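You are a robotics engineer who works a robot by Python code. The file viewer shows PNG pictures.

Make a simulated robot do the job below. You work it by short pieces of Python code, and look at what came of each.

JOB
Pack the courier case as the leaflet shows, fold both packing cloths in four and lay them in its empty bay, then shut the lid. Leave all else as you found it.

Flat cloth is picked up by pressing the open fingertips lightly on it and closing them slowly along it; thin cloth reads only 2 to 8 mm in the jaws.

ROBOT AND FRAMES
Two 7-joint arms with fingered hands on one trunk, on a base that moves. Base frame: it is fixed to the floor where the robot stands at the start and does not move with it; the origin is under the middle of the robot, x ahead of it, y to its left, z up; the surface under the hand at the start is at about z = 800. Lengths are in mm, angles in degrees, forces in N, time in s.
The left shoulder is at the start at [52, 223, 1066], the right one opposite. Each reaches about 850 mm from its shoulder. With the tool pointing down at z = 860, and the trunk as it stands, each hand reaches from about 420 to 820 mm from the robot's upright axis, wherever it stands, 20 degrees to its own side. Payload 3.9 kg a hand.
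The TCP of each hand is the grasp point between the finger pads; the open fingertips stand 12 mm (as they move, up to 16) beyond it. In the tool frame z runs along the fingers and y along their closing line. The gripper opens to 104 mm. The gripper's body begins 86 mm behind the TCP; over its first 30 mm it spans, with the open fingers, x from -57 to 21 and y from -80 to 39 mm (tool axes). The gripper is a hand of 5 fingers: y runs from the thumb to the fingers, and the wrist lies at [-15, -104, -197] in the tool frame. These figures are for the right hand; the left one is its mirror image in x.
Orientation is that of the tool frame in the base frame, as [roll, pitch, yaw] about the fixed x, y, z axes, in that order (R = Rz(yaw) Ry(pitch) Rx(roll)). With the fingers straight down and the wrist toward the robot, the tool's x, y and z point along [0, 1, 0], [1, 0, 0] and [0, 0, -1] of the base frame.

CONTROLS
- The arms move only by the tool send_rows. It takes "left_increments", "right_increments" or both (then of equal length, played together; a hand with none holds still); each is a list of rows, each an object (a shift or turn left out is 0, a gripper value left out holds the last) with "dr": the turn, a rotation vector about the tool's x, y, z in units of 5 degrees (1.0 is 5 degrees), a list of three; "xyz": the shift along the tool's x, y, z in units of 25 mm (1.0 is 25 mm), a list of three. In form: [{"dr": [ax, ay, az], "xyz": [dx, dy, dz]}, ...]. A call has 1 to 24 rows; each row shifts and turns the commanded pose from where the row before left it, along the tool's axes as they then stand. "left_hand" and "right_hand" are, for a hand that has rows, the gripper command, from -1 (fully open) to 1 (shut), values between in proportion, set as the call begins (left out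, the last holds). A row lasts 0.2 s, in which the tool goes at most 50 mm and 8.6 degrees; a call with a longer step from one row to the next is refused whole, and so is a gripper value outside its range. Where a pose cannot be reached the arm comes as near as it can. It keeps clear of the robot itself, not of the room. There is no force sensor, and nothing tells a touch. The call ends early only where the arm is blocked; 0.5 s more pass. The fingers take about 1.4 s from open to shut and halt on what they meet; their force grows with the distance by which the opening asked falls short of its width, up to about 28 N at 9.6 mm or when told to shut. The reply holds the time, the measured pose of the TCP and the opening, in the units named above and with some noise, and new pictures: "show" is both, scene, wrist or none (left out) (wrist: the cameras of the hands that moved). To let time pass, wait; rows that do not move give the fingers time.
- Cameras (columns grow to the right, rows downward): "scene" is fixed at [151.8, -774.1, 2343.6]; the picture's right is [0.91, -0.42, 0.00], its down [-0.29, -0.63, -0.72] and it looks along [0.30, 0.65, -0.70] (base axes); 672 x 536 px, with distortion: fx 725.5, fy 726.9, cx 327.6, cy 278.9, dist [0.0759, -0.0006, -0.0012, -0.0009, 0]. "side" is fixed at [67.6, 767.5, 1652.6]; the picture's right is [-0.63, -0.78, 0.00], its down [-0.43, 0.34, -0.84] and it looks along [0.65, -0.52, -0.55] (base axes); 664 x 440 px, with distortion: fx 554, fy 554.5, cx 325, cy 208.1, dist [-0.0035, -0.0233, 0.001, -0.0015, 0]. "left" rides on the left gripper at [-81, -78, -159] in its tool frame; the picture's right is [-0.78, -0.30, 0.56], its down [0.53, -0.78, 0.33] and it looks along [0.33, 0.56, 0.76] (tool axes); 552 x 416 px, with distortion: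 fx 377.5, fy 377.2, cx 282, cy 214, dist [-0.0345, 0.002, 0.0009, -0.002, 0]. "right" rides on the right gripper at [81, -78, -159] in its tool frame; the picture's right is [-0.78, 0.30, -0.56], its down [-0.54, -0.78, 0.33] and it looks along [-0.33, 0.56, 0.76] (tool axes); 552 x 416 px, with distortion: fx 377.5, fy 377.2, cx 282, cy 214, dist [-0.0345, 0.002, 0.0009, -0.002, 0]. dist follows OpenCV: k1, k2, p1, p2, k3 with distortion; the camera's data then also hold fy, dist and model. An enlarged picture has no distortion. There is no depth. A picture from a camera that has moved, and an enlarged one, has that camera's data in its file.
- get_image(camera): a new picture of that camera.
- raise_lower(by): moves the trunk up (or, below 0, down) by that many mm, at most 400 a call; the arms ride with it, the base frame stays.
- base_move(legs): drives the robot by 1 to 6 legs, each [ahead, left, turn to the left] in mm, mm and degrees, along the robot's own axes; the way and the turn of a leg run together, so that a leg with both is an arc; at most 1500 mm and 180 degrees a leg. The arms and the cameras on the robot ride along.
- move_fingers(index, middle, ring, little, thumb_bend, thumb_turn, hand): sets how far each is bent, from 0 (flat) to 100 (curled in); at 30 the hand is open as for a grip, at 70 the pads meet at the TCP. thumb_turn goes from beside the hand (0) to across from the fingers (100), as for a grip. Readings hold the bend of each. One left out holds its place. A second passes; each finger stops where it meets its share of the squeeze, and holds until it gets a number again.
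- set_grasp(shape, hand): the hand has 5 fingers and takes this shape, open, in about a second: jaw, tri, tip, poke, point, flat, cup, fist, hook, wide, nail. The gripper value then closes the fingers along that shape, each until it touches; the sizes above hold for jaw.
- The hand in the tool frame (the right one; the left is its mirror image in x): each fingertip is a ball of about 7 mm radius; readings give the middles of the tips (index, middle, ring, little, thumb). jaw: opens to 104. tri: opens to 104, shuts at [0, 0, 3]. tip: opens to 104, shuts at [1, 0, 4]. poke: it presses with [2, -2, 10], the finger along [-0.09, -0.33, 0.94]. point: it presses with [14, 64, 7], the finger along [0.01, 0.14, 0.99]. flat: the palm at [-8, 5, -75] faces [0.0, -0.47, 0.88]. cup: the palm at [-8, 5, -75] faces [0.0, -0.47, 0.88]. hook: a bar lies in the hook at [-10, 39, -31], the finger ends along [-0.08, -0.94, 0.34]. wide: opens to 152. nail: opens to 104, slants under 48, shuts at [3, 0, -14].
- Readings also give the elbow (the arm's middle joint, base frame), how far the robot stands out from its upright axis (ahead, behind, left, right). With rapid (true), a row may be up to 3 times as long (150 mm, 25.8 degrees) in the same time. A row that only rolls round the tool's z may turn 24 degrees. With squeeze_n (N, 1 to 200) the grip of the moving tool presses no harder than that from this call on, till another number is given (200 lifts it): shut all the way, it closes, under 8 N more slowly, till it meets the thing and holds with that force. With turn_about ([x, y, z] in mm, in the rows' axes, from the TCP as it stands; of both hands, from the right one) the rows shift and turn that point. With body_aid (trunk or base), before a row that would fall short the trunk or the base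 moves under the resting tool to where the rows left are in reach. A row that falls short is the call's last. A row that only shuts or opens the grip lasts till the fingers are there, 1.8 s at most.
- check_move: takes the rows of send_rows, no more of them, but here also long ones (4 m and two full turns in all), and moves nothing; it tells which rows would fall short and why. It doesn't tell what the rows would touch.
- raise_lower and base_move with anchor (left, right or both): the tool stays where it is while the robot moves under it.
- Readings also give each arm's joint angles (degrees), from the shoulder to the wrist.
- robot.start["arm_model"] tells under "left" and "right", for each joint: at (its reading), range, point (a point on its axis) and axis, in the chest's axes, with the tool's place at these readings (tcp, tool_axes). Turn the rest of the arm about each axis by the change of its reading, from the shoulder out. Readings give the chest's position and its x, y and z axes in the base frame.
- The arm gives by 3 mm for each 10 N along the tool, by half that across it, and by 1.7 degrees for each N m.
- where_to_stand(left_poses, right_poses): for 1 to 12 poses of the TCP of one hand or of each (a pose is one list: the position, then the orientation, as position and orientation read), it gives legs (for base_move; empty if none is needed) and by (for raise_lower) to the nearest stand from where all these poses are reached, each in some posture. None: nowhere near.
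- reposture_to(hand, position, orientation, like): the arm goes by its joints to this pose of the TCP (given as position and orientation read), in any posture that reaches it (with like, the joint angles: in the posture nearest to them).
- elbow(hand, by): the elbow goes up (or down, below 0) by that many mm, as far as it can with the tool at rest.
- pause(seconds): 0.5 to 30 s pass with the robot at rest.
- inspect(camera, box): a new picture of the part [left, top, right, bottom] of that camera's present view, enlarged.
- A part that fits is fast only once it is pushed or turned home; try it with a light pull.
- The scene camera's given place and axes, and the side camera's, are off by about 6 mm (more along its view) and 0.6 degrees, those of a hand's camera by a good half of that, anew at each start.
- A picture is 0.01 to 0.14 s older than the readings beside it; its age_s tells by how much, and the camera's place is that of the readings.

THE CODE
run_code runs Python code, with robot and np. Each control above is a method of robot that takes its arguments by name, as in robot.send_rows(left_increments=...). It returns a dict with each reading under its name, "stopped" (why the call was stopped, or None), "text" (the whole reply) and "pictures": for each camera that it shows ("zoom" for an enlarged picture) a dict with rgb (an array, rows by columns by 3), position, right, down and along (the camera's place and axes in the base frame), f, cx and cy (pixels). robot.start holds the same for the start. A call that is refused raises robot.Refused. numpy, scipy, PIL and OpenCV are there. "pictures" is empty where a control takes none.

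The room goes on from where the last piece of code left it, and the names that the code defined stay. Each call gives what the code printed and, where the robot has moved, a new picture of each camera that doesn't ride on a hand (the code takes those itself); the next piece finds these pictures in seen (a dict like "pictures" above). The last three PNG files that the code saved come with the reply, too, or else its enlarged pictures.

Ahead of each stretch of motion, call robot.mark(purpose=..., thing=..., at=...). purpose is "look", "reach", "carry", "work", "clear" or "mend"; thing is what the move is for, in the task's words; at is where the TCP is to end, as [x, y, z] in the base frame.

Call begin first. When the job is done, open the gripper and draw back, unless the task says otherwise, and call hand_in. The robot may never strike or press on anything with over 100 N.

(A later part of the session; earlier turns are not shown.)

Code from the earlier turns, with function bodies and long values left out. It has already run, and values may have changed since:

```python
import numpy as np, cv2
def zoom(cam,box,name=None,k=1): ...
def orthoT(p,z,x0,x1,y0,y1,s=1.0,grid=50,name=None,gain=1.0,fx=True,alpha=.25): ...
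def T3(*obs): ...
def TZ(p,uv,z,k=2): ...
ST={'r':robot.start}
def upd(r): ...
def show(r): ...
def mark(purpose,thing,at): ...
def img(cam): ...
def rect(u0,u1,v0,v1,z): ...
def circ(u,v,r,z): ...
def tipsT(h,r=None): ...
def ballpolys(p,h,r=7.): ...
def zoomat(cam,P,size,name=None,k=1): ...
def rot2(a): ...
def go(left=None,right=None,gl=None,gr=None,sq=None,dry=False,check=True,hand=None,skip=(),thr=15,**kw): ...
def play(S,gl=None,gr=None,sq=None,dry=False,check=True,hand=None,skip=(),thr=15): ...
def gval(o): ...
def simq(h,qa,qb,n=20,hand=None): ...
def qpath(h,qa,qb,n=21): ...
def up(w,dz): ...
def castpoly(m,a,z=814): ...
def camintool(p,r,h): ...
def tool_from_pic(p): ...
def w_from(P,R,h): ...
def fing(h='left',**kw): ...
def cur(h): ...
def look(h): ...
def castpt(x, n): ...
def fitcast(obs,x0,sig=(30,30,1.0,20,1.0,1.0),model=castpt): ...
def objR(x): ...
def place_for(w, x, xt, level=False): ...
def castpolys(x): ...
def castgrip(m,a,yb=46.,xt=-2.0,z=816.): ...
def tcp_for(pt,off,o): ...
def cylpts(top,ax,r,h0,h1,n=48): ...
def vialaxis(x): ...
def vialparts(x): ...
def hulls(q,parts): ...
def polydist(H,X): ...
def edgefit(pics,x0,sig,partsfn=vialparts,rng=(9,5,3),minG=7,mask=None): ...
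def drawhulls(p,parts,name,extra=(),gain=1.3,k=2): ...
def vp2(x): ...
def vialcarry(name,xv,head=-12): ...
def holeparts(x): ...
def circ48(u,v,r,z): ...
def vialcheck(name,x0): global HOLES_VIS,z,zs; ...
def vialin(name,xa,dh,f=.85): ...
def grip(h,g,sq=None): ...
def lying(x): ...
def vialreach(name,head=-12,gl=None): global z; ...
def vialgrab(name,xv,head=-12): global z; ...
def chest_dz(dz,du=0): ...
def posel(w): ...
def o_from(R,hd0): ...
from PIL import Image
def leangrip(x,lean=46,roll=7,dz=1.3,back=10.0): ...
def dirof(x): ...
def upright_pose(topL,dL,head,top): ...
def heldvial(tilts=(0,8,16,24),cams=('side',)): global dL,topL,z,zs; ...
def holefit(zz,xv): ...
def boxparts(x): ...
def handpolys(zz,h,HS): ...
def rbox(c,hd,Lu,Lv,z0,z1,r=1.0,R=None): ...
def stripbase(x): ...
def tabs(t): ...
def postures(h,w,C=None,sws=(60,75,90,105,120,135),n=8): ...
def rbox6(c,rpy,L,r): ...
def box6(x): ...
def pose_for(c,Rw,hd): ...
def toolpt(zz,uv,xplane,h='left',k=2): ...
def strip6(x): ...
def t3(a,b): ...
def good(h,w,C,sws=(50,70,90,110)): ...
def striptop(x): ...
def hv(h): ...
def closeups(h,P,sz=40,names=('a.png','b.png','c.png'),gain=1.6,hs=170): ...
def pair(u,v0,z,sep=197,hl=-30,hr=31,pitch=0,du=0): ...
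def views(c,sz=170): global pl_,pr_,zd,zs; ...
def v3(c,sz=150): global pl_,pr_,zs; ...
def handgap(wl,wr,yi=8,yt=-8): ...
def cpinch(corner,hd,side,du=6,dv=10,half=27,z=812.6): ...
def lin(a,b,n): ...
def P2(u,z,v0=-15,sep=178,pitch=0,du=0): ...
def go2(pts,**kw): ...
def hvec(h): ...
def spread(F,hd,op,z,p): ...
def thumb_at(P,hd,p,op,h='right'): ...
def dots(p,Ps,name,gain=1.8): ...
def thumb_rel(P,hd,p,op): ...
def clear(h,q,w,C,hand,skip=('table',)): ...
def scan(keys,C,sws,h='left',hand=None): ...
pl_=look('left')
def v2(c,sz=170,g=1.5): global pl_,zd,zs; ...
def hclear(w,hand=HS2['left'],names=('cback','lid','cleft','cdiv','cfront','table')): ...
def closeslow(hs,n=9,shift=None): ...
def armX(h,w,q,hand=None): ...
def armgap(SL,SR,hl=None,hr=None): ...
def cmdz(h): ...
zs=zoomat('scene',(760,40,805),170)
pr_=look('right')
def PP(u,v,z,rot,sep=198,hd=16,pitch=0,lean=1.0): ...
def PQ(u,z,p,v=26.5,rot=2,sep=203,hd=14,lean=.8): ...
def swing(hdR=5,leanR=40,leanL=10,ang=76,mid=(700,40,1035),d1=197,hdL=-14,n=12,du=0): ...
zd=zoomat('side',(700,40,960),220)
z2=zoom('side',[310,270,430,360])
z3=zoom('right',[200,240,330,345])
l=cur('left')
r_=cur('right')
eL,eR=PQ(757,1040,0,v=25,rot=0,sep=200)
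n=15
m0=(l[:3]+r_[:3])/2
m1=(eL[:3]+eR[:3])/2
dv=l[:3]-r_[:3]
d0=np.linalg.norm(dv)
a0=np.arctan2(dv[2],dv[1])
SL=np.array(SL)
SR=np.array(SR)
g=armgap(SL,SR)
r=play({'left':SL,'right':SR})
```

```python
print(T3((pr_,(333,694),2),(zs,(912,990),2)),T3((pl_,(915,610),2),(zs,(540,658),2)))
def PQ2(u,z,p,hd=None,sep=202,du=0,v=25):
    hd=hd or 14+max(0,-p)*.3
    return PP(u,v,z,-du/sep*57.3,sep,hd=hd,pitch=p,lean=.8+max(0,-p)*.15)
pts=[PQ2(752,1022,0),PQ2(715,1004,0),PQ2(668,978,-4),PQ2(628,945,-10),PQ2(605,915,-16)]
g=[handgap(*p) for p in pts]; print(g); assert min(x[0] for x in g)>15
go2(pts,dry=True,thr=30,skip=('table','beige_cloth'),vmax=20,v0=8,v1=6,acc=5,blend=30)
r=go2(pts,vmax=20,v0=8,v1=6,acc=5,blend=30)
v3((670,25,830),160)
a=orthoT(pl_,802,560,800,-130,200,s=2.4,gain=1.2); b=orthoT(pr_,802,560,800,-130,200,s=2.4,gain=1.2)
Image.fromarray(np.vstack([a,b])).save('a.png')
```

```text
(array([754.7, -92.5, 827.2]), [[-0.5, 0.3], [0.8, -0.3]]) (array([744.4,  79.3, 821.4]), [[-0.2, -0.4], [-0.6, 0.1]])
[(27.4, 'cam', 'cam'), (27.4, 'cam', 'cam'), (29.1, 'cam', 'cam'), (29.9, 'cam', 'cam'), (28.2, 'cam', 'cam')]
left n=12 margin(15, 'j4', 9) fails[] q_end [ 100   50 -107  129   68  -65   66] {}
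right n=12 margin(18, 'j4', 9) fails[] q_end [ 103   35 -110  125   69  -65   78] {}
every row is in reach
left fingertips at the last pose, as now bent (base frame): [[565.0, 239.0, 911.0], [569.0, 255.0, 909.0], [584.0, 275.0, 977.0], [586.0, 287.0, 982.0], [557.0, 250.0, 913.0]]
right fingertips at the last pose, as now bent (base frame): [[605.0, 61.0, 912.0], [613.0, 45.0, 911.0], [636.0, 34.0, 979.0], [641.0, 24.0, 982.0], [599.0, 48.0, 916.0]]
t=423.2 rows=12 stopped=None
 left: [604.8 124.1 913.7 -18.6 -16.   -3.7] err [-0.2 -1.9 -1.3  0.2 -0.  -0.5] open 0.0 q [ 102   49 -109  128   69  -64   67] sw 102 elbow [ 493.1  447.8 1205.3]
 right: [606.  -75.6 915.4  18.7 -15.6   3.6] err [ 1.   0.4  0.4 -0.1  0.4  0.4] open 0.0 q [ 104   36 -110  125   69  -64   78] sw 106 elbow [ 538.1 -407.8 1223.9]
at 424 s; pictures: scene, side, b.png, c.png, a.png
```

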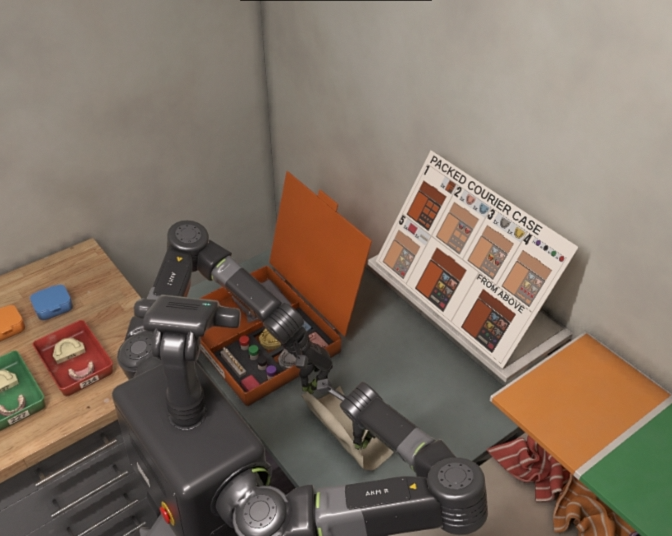

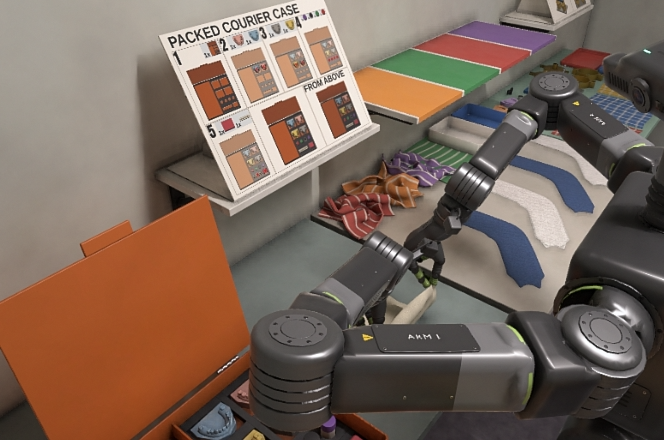

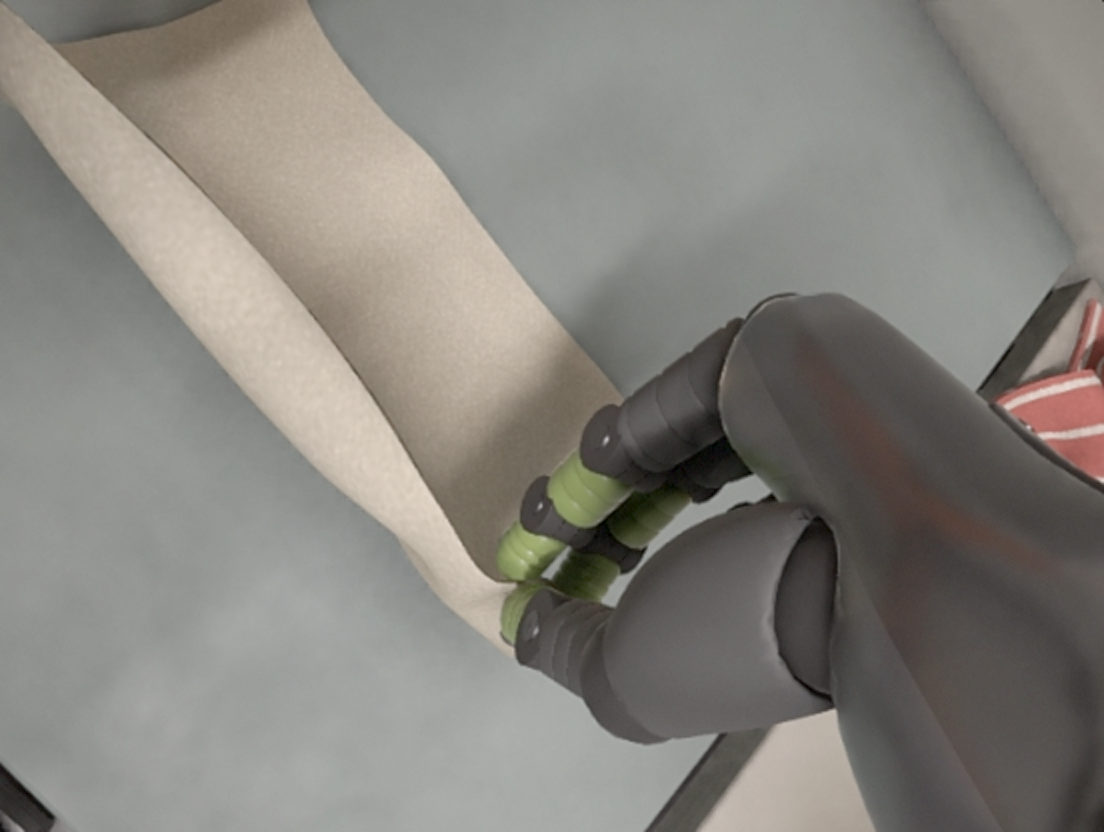

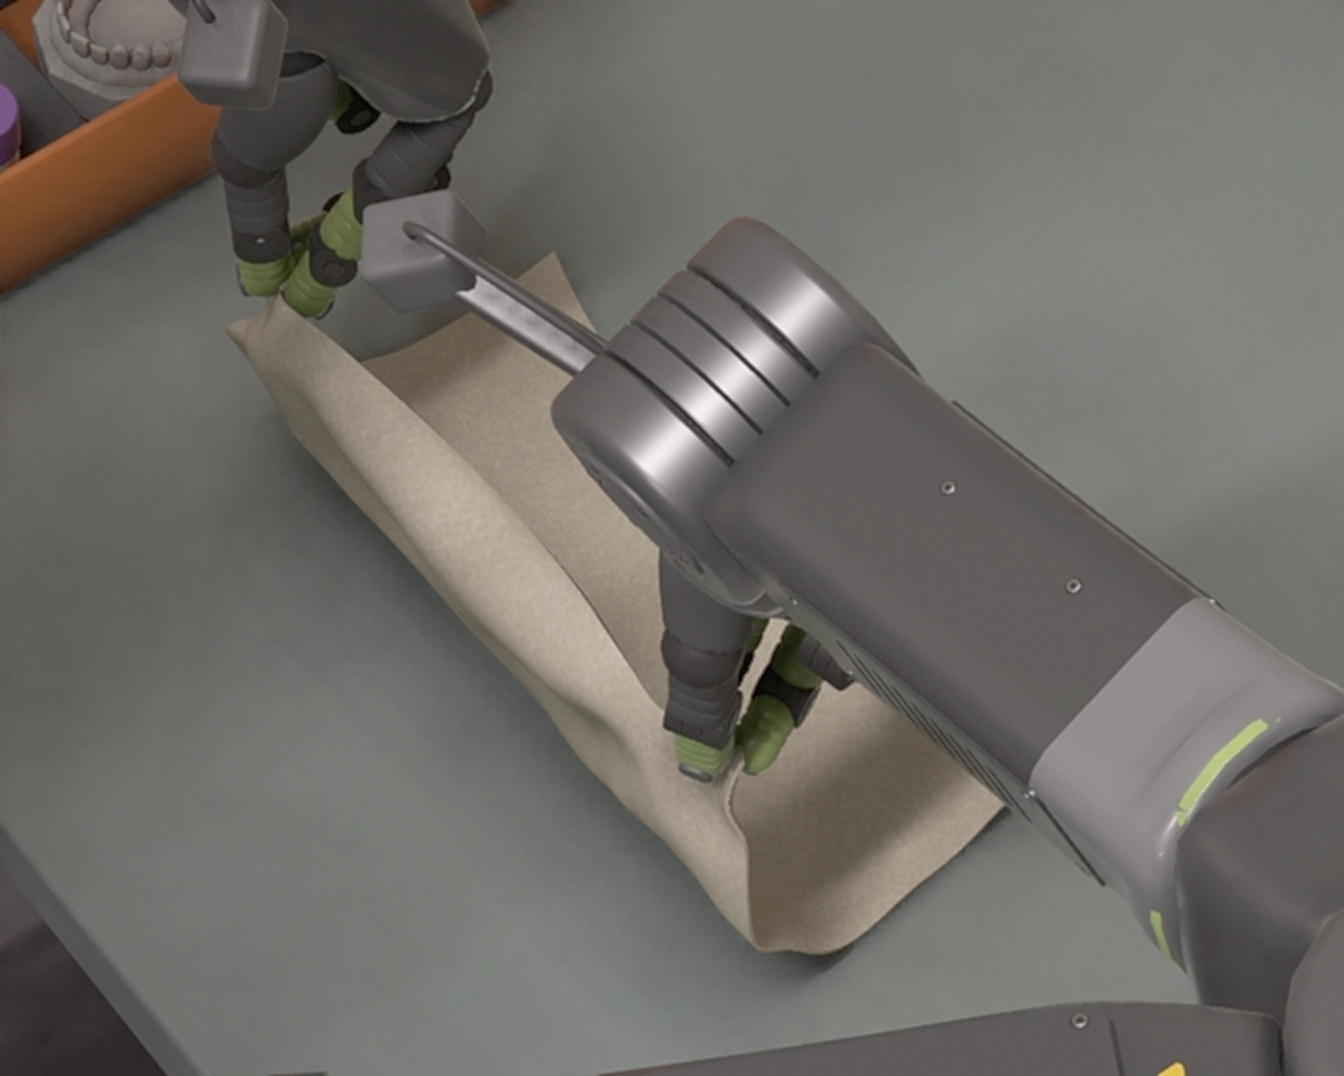

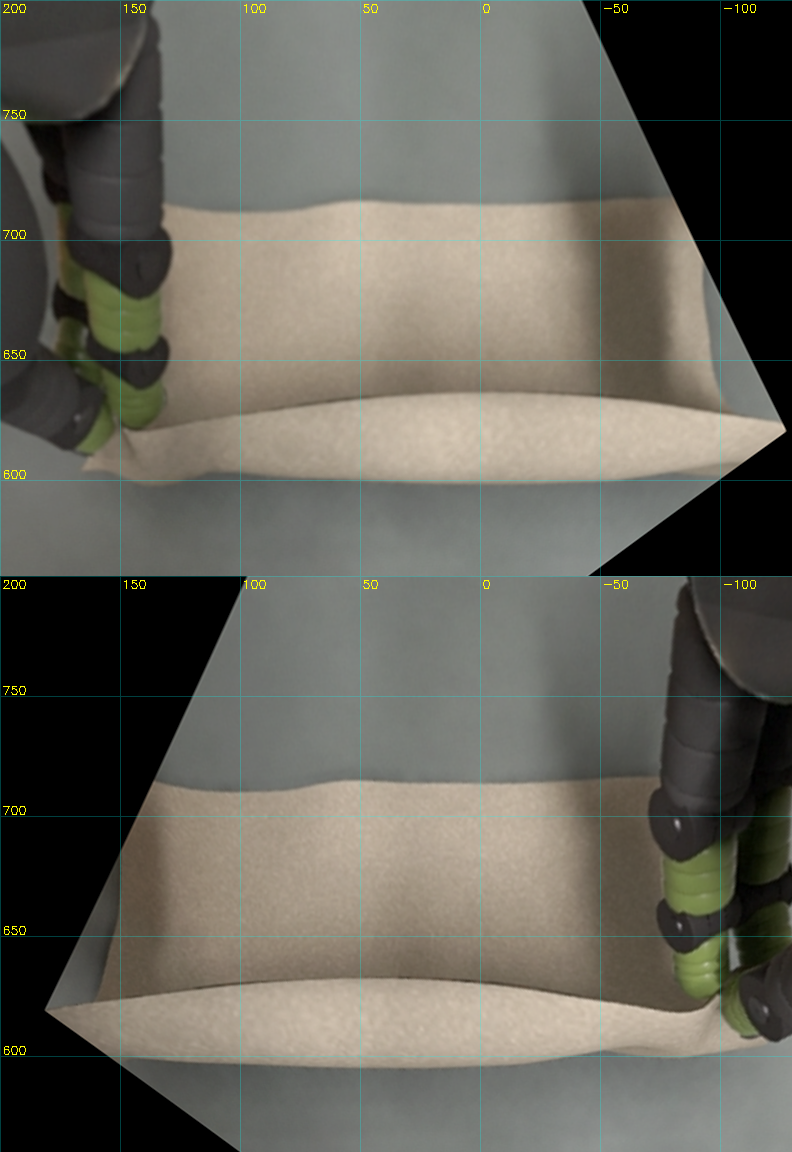

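```python
z1=zoomat('scene',(605,-80,905),50); drawhulls(z1,[],'a.png',gain=1.7)
z1=zoomat('scene',(605,130,905),50); drawhulls(z1,[],'b.png',gain=1.7)
print(TZ(zs,(555,252),802))
print(np.array(ST['r']['right_fingertips'])[[0,1,4]],np.array(ST['r']['left_fingertips'])[[0,1,4]])
orthoT(zs,802,560,800,-130,200,s=3,gain=1.3,name='c.png');
```

```text
[720.8 150.6 802. ]
[[  8.2   3.3   4.2]
 [ -9.1   1.4   3.4]
 [  0.8 -10.7   2.3]] [[-9.2  0.7  3.6]
 [ 8.3  3.2  3.5]
 [ 0.6 -8.7  4. ]]
at 424 s; pictures: a.png, b.png, c.png
```

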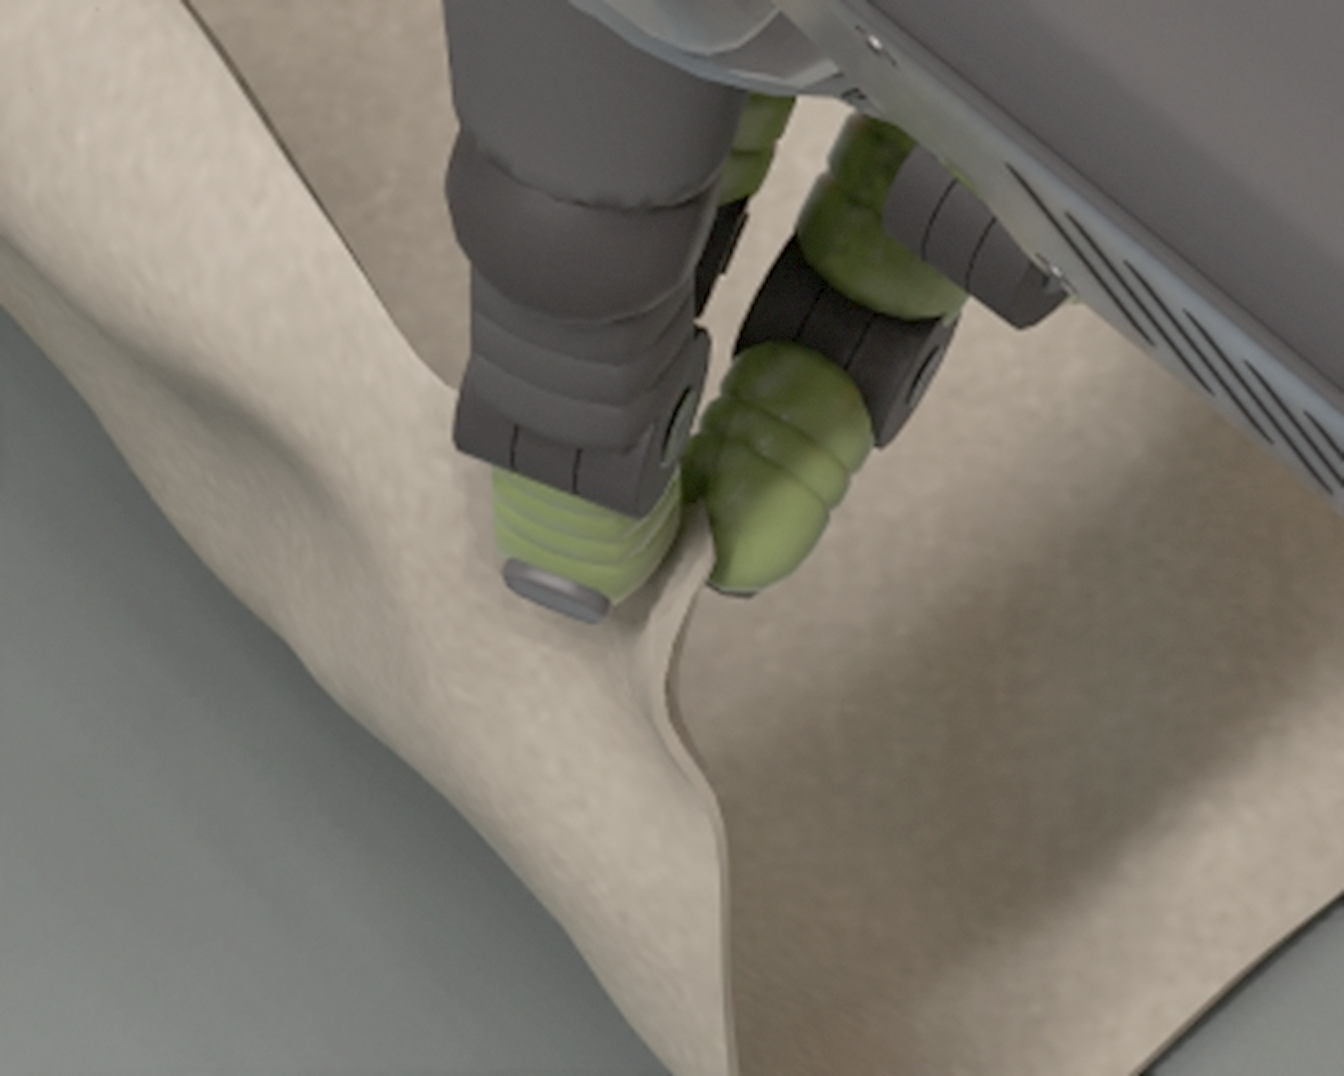

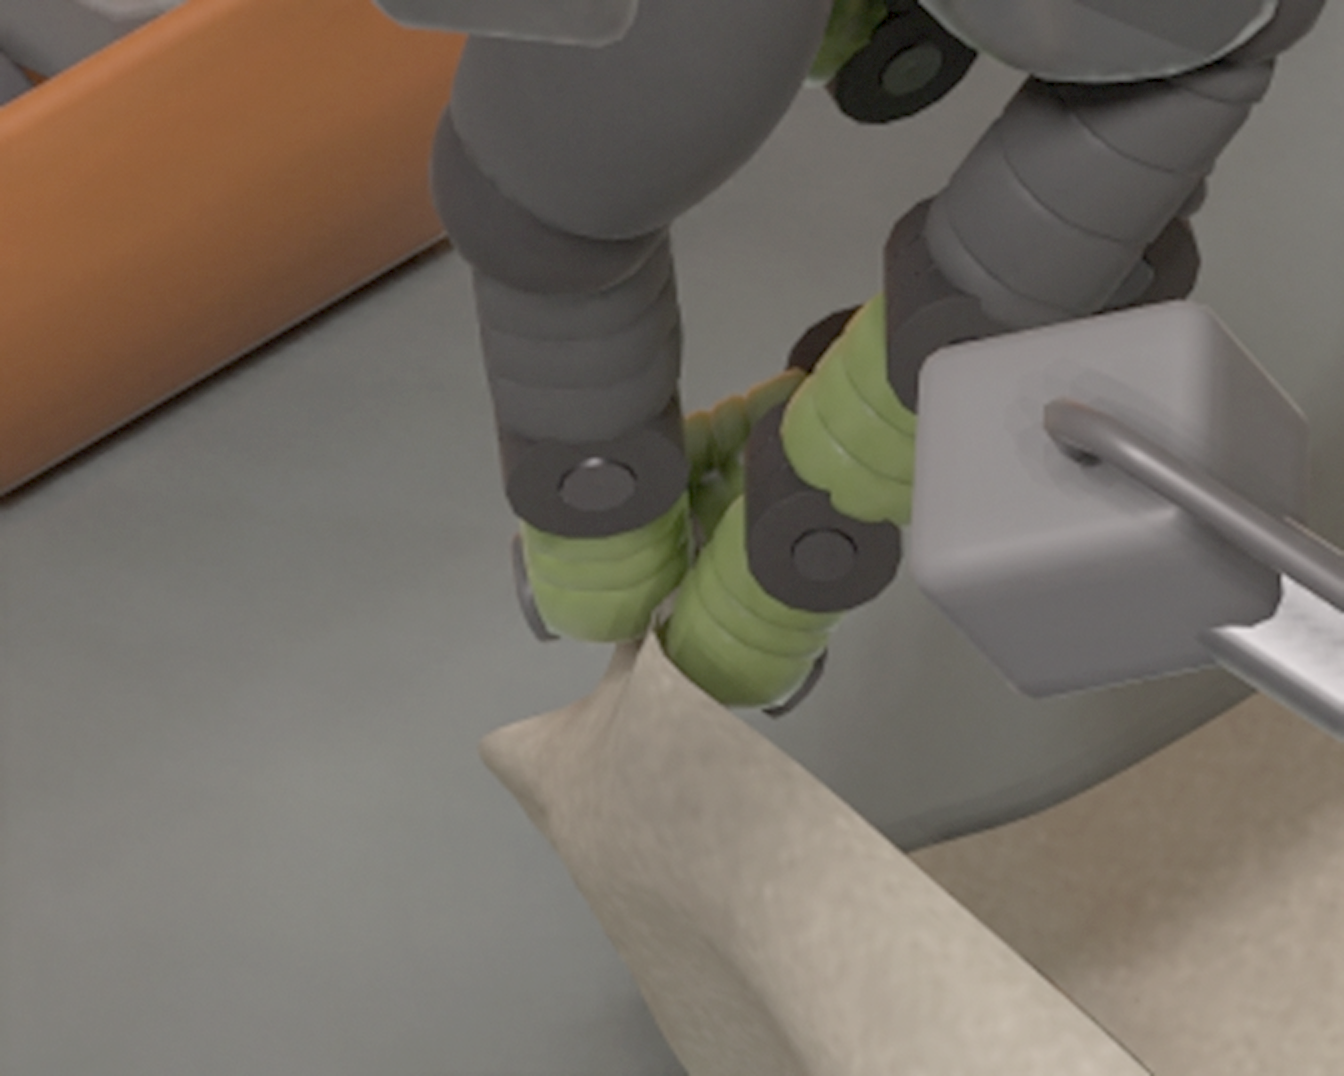

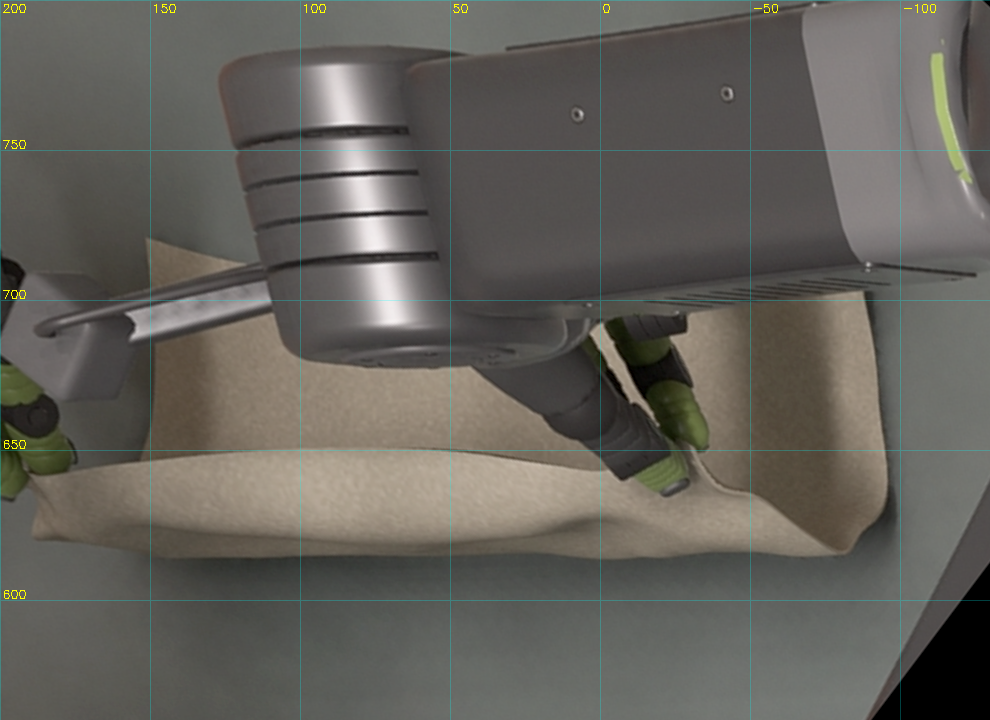

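```python
pts=[PQ2(613,892,-12,v=27,sep=203),PQ2(645,878,-4,v=30,sep=206),PQ2(672,865,2,v=31,sep=208),PQ2(684,854,5,v=31,sep=208)]
g=[handgap(*p) for p in pts]; print(g); assert min(x[0] for x in g)>15
r=go2(pts,vmax=16,v0=8,v1=5,acc=5,blend=20)
v3((660,25,820),150)
a=orthoT(pl_,802,560,800,-130,200,s=2.4,gain=1.2); b=orthoT(pr_,802,560,800,-130,200,s=2.4,gain=1.2)
Image.fromarray(np.vstack([a,b])).save('a.png')
```

```text
[(30.6, 'cam', 'cam'), (33.1, 'cam', 'cam'), (36.1, 'cam', 'cam'), (40.2, 'cam', 'cam')]
t=426.1 rows=9 stopped=None
 left: [684.4 135.  853.9 -14.2   5.   -0.5] err [ 0.4  0.  -0.1 -0.2  0.   0.3] open 0.0 q [  89   49 -113  124   28  -57   84] sw 103 elbow [ 489.6  454.1 1146.8]
 right: [685.2 -72.8 854.5  14.    4.8   0.7] err [ 1.2  0.2  0.5  0.  -0.2 -0.1] open 0.0 q [  92   34 -115  121   30  -64   95] sw 105 elbow [ 551.5 -396.4 1157.8]
at 426 s; pictures: scene, side, b.png, c.png, a.png
```

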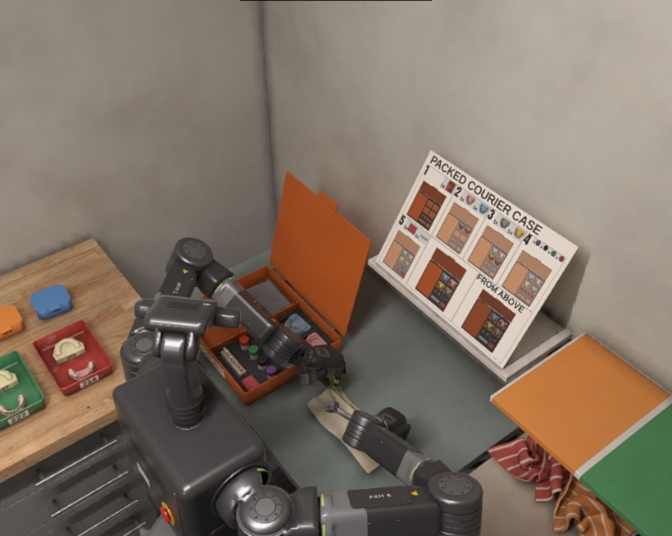

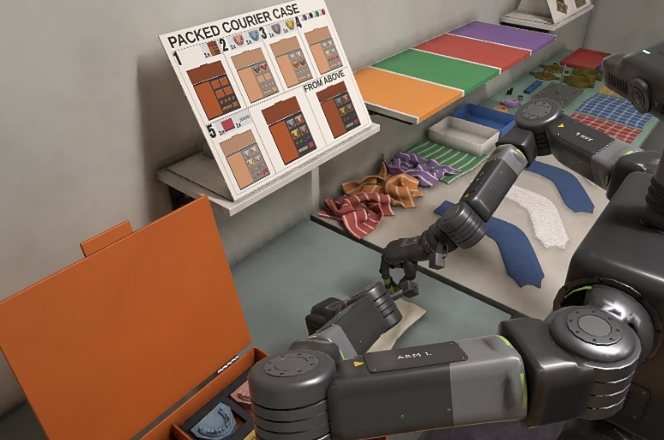

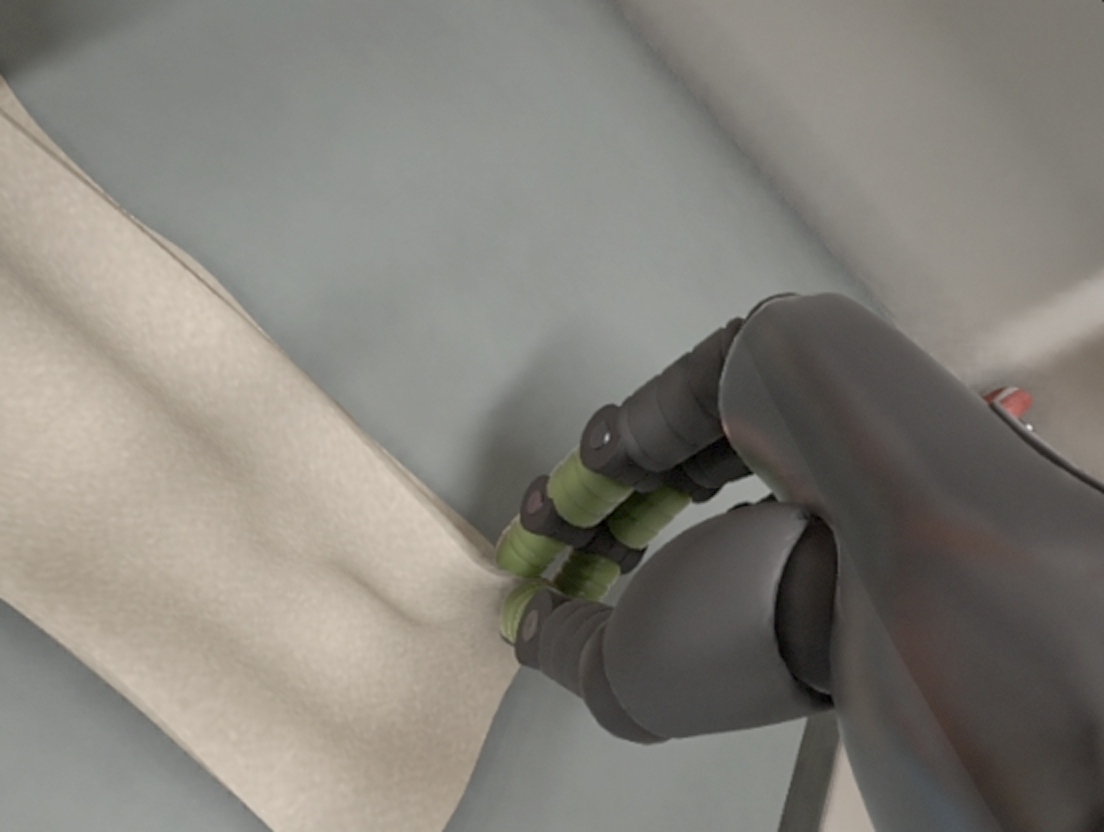

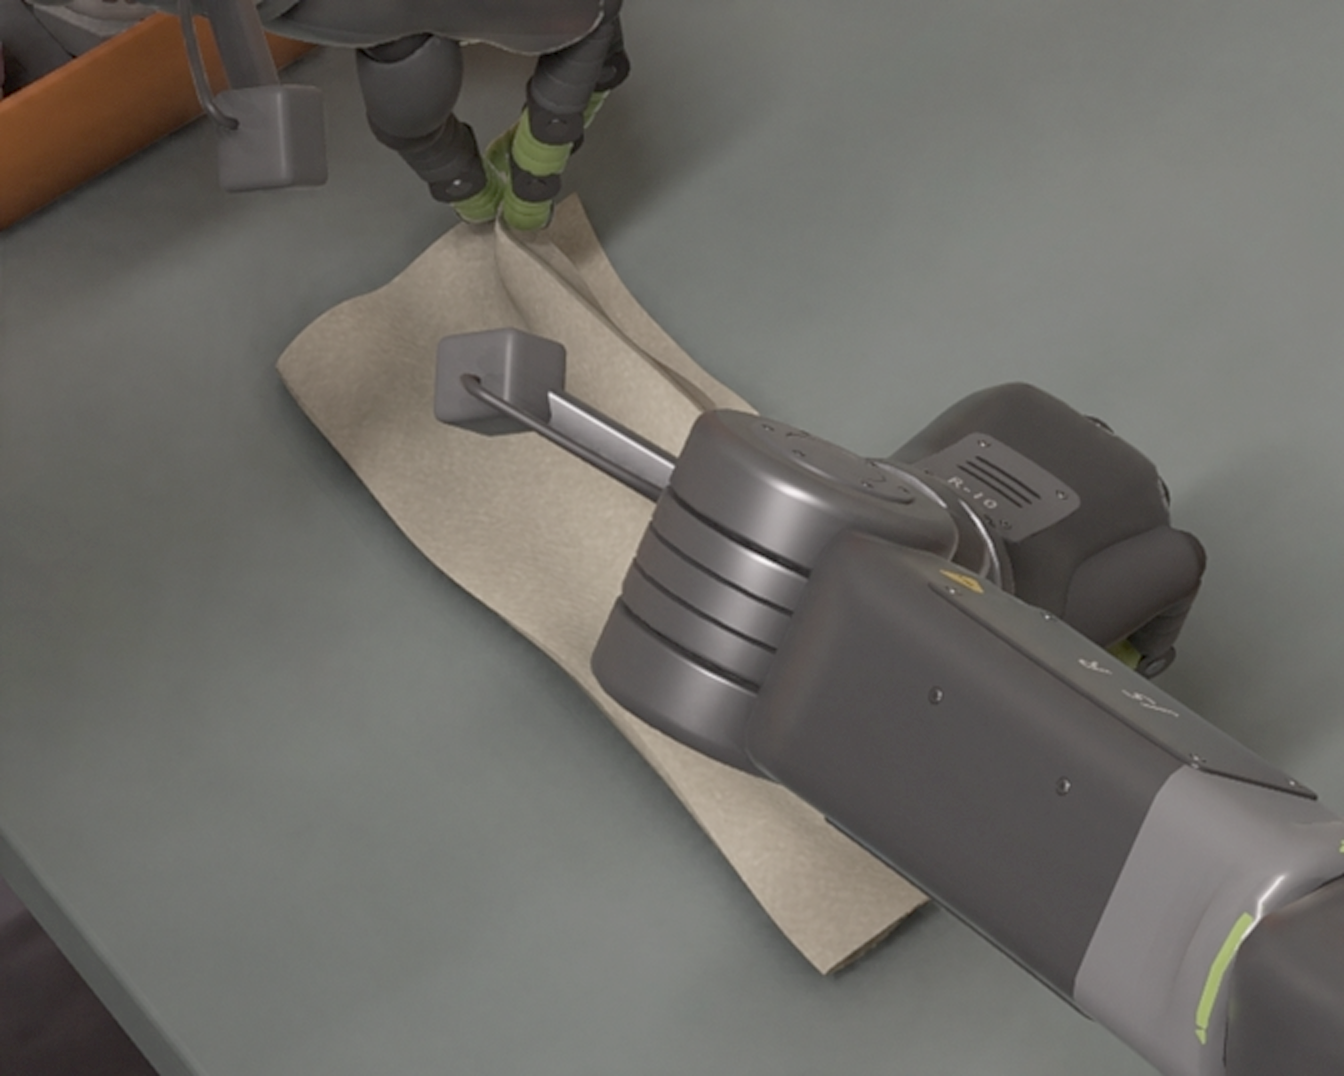

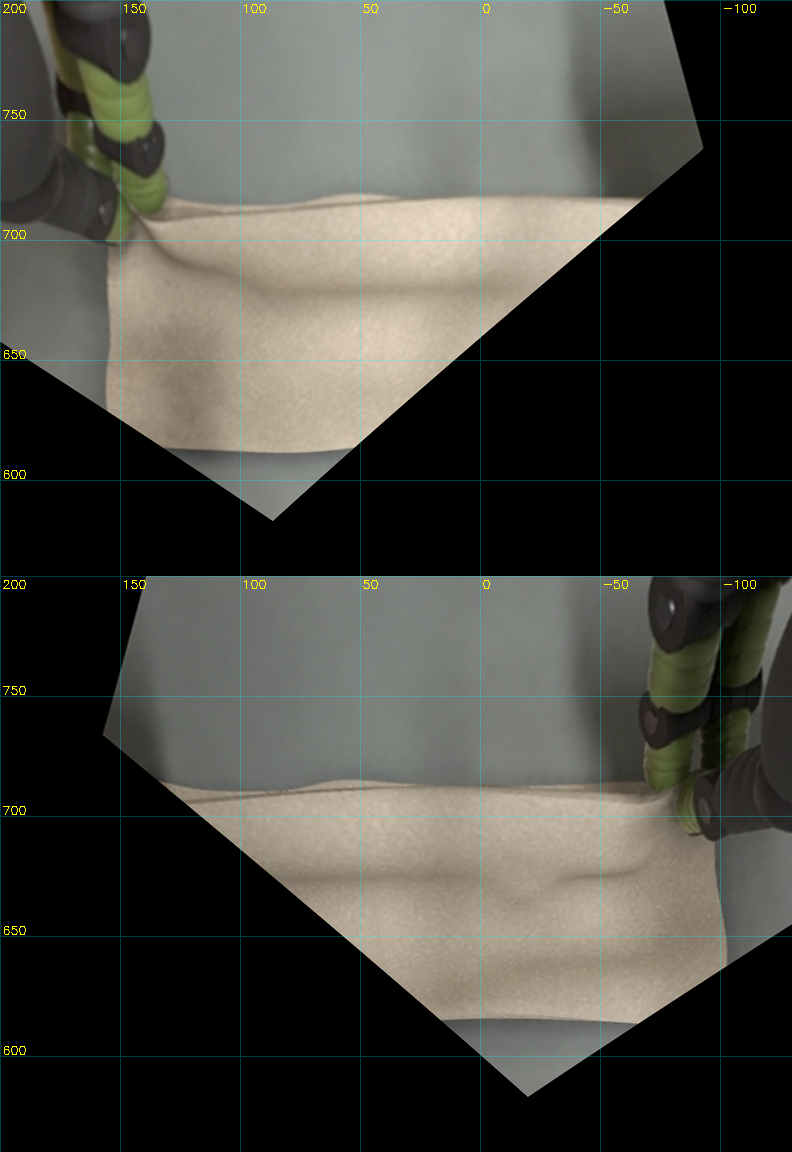

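```python
print(TZ(zs,(829,973),805),TZ(zs,(277,365),810),TZ(zs,(577,194),802))
z1=zoomat('scene',(630,-90,810),50); drawhulls(z1,[],'a.png',gain=1.7)
z1=zoomat('scene',(660,140,820),70); drawhulls(z1,[],'b.png',gain=1.7)
z1=zoomat('side',(670,-75,830),90); drawhulls(z1,[],'c.png',gain=1.5)
```

```text
[616.4 -97.  805. ] [612.2 149.2 810. ] [722.3 150.9 802. ]
at 426 s; pictures: a.png, b.png, c.png
```

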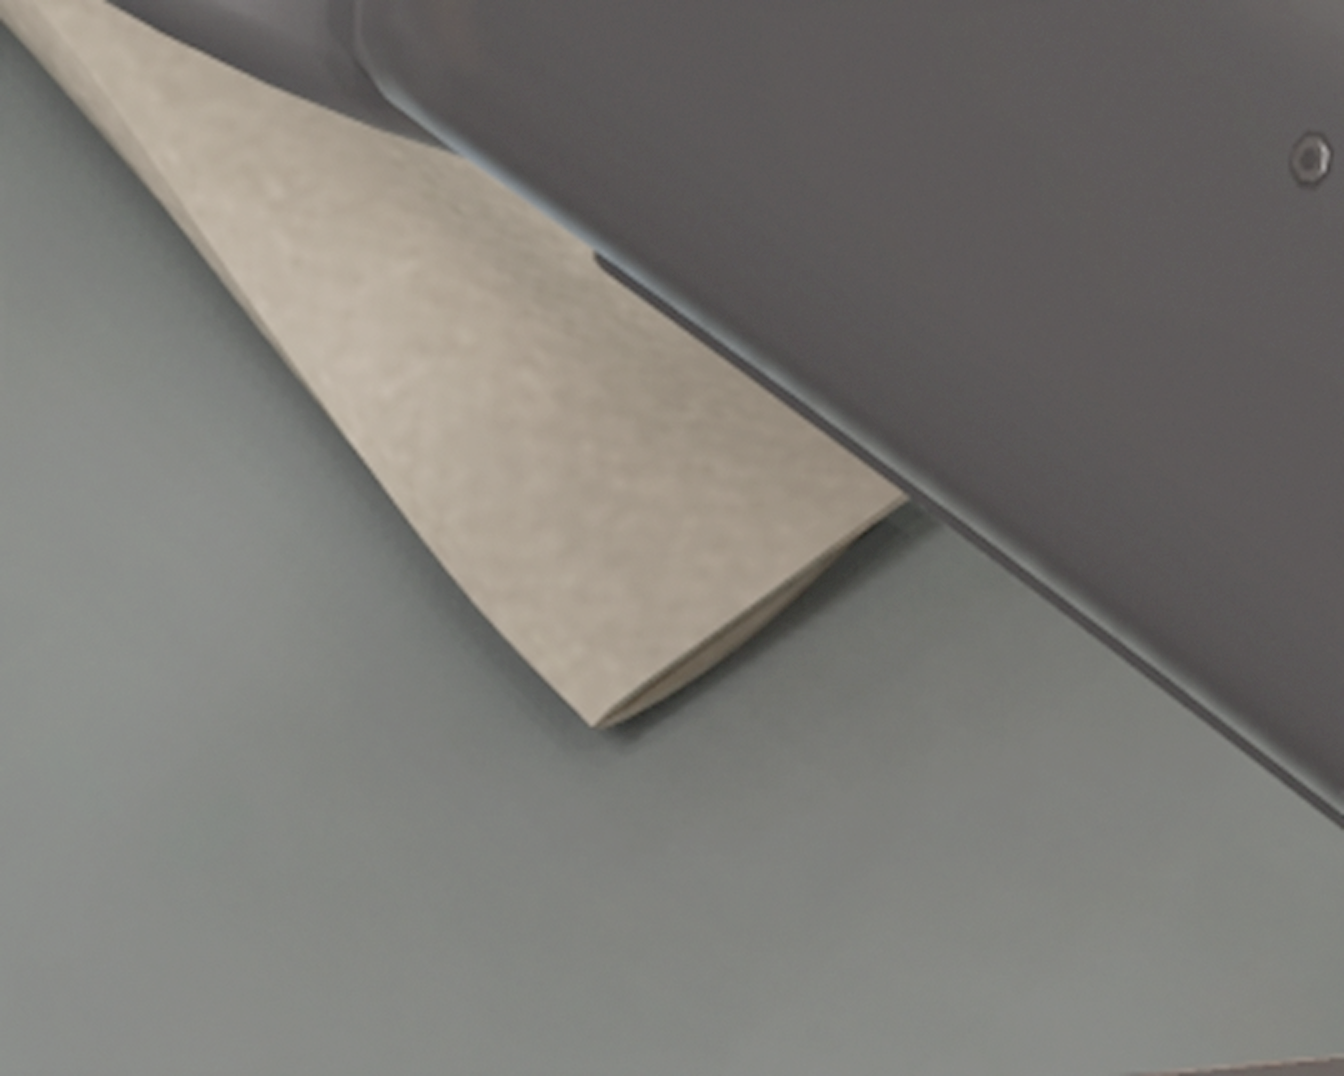

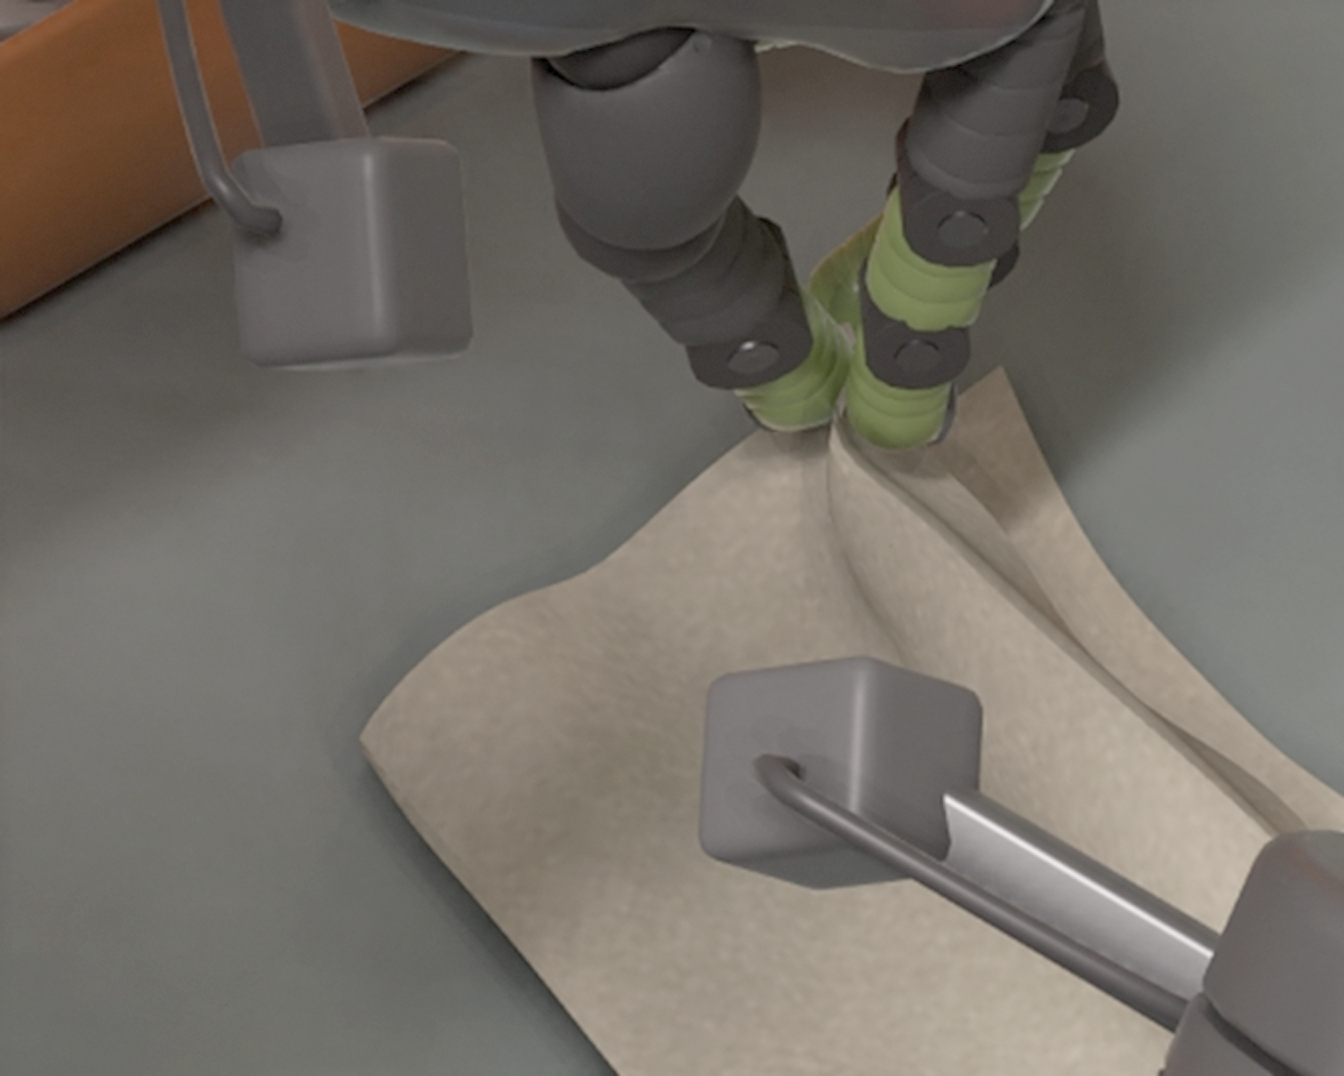

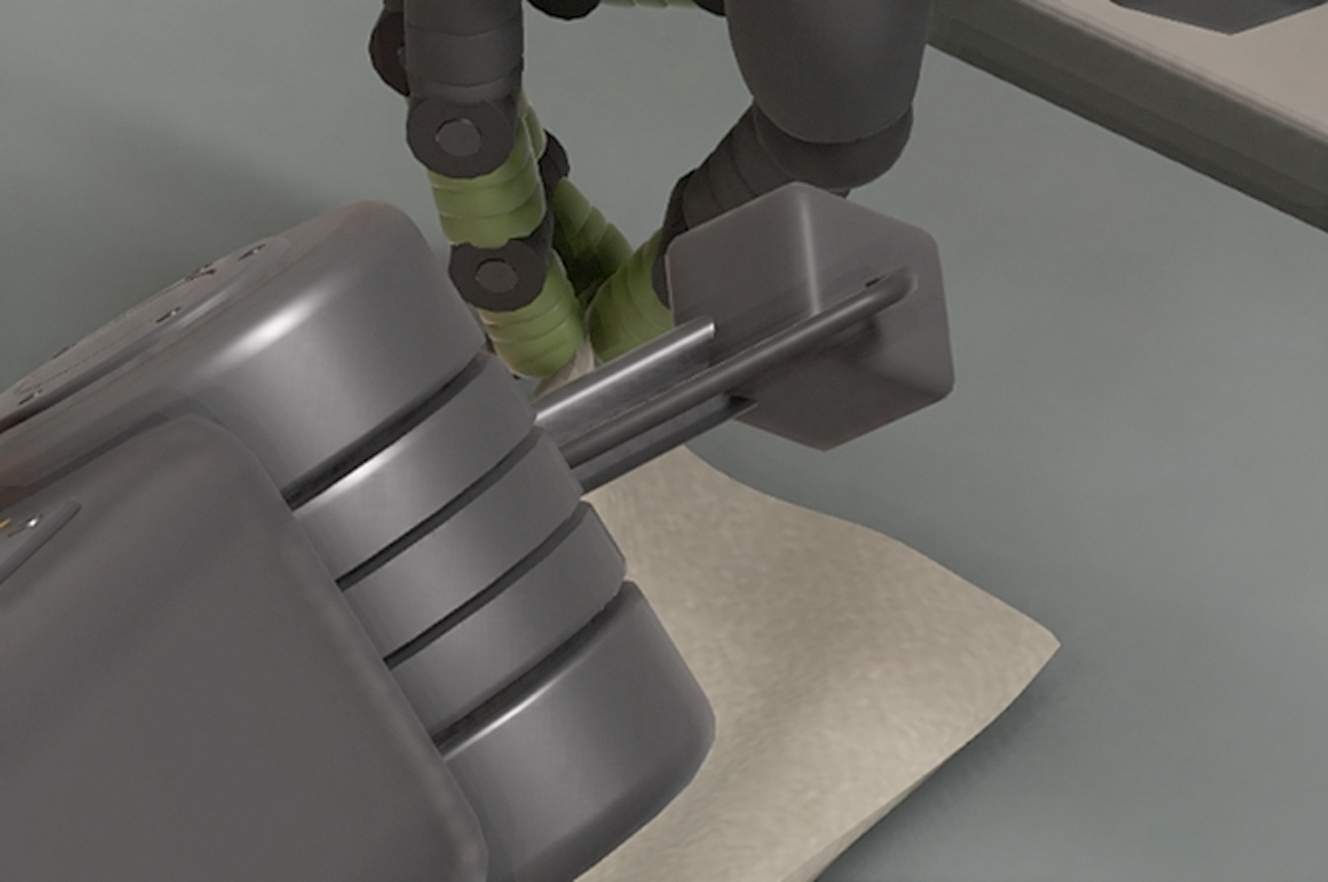

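```python
pts=[PQ2(691,852,17,v=30,sep=209),PQ2(689,836,15,v=30,sep=210),PQ2(684,824,7,v=30,sep=210)]
g=[handgap(*p) for p in pts]; print(g); assert min(x[0] for x in g)>15
go2(pts,dry=True,thr=30,skip=('table','beige_cloth'),vmax=14,v0=8,v1=5,acc=5,blend=12)
r=go2(pts,vmax=14,v0=8,v1=5,acc=5,blend=12)
v3((670,25,820),150)
a=orthoT(pl_,804,560,800,-130,200,s=2.4,gain=1.2); b=orthoT(pr_,804,560,800,-130,200,s=2.4,gain=1.2)
Image.fromarray(np.vstack([a,b])).save('a.png')
```

```text
[(55.9, 'cam', 'cam'), (54.6, 'cam', 'cam'), (44.8, 'cam', 'cam')]
left n=10 margin(18, 'j4', 4) fails[] q_end [  83   49 -114  122   19  -56   89] {}
right n=10 margin(21, 'j4', 4) fails[] q_end [  87   34 -117  119   21  -64   99] {}
every row is in reach
left fingertips at the last pose, as now bent (base frame): [[641.0, 266.0, 820.0], [644.0, 283.0, 820.0], [629.0, 301.0, 888.0], [628.0, 313.0, 893.0], [632.0, 276.0, 819.0]]
right fingertips at the last pose, as now bent (base frame): [[684.0, 79.0, 822.0], [690.0, 62.0, 821.0], [686.0, 40.0, 890.0], [689.0, 29.0, 894.0], [676.0, 66.0, 821.0]]
t=428.8 rows=10 stopped=None
 left: [683.2 136.4 825.5 -13.8   6.9  -0.7] err [-0.8  1.4  1.5  0.2 -0.1  0.1] open 0.0 q [  84   49 -114  122   19  -57   89] sw 103 elbow [ 488.1  450.9 1129.9]
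 right: [684.  -74.5 827.4  13.8   7.    0.8] err [-0.   0.5  3.4 -0.2  0.   0. ] open 0.0 q [  87   34 -117  119   21  -64   98] sw 104 elbow [ 545.3 -397.4 1134. ]
at 429 s; pictures: scene, side, b.png, c.png, a.png
```

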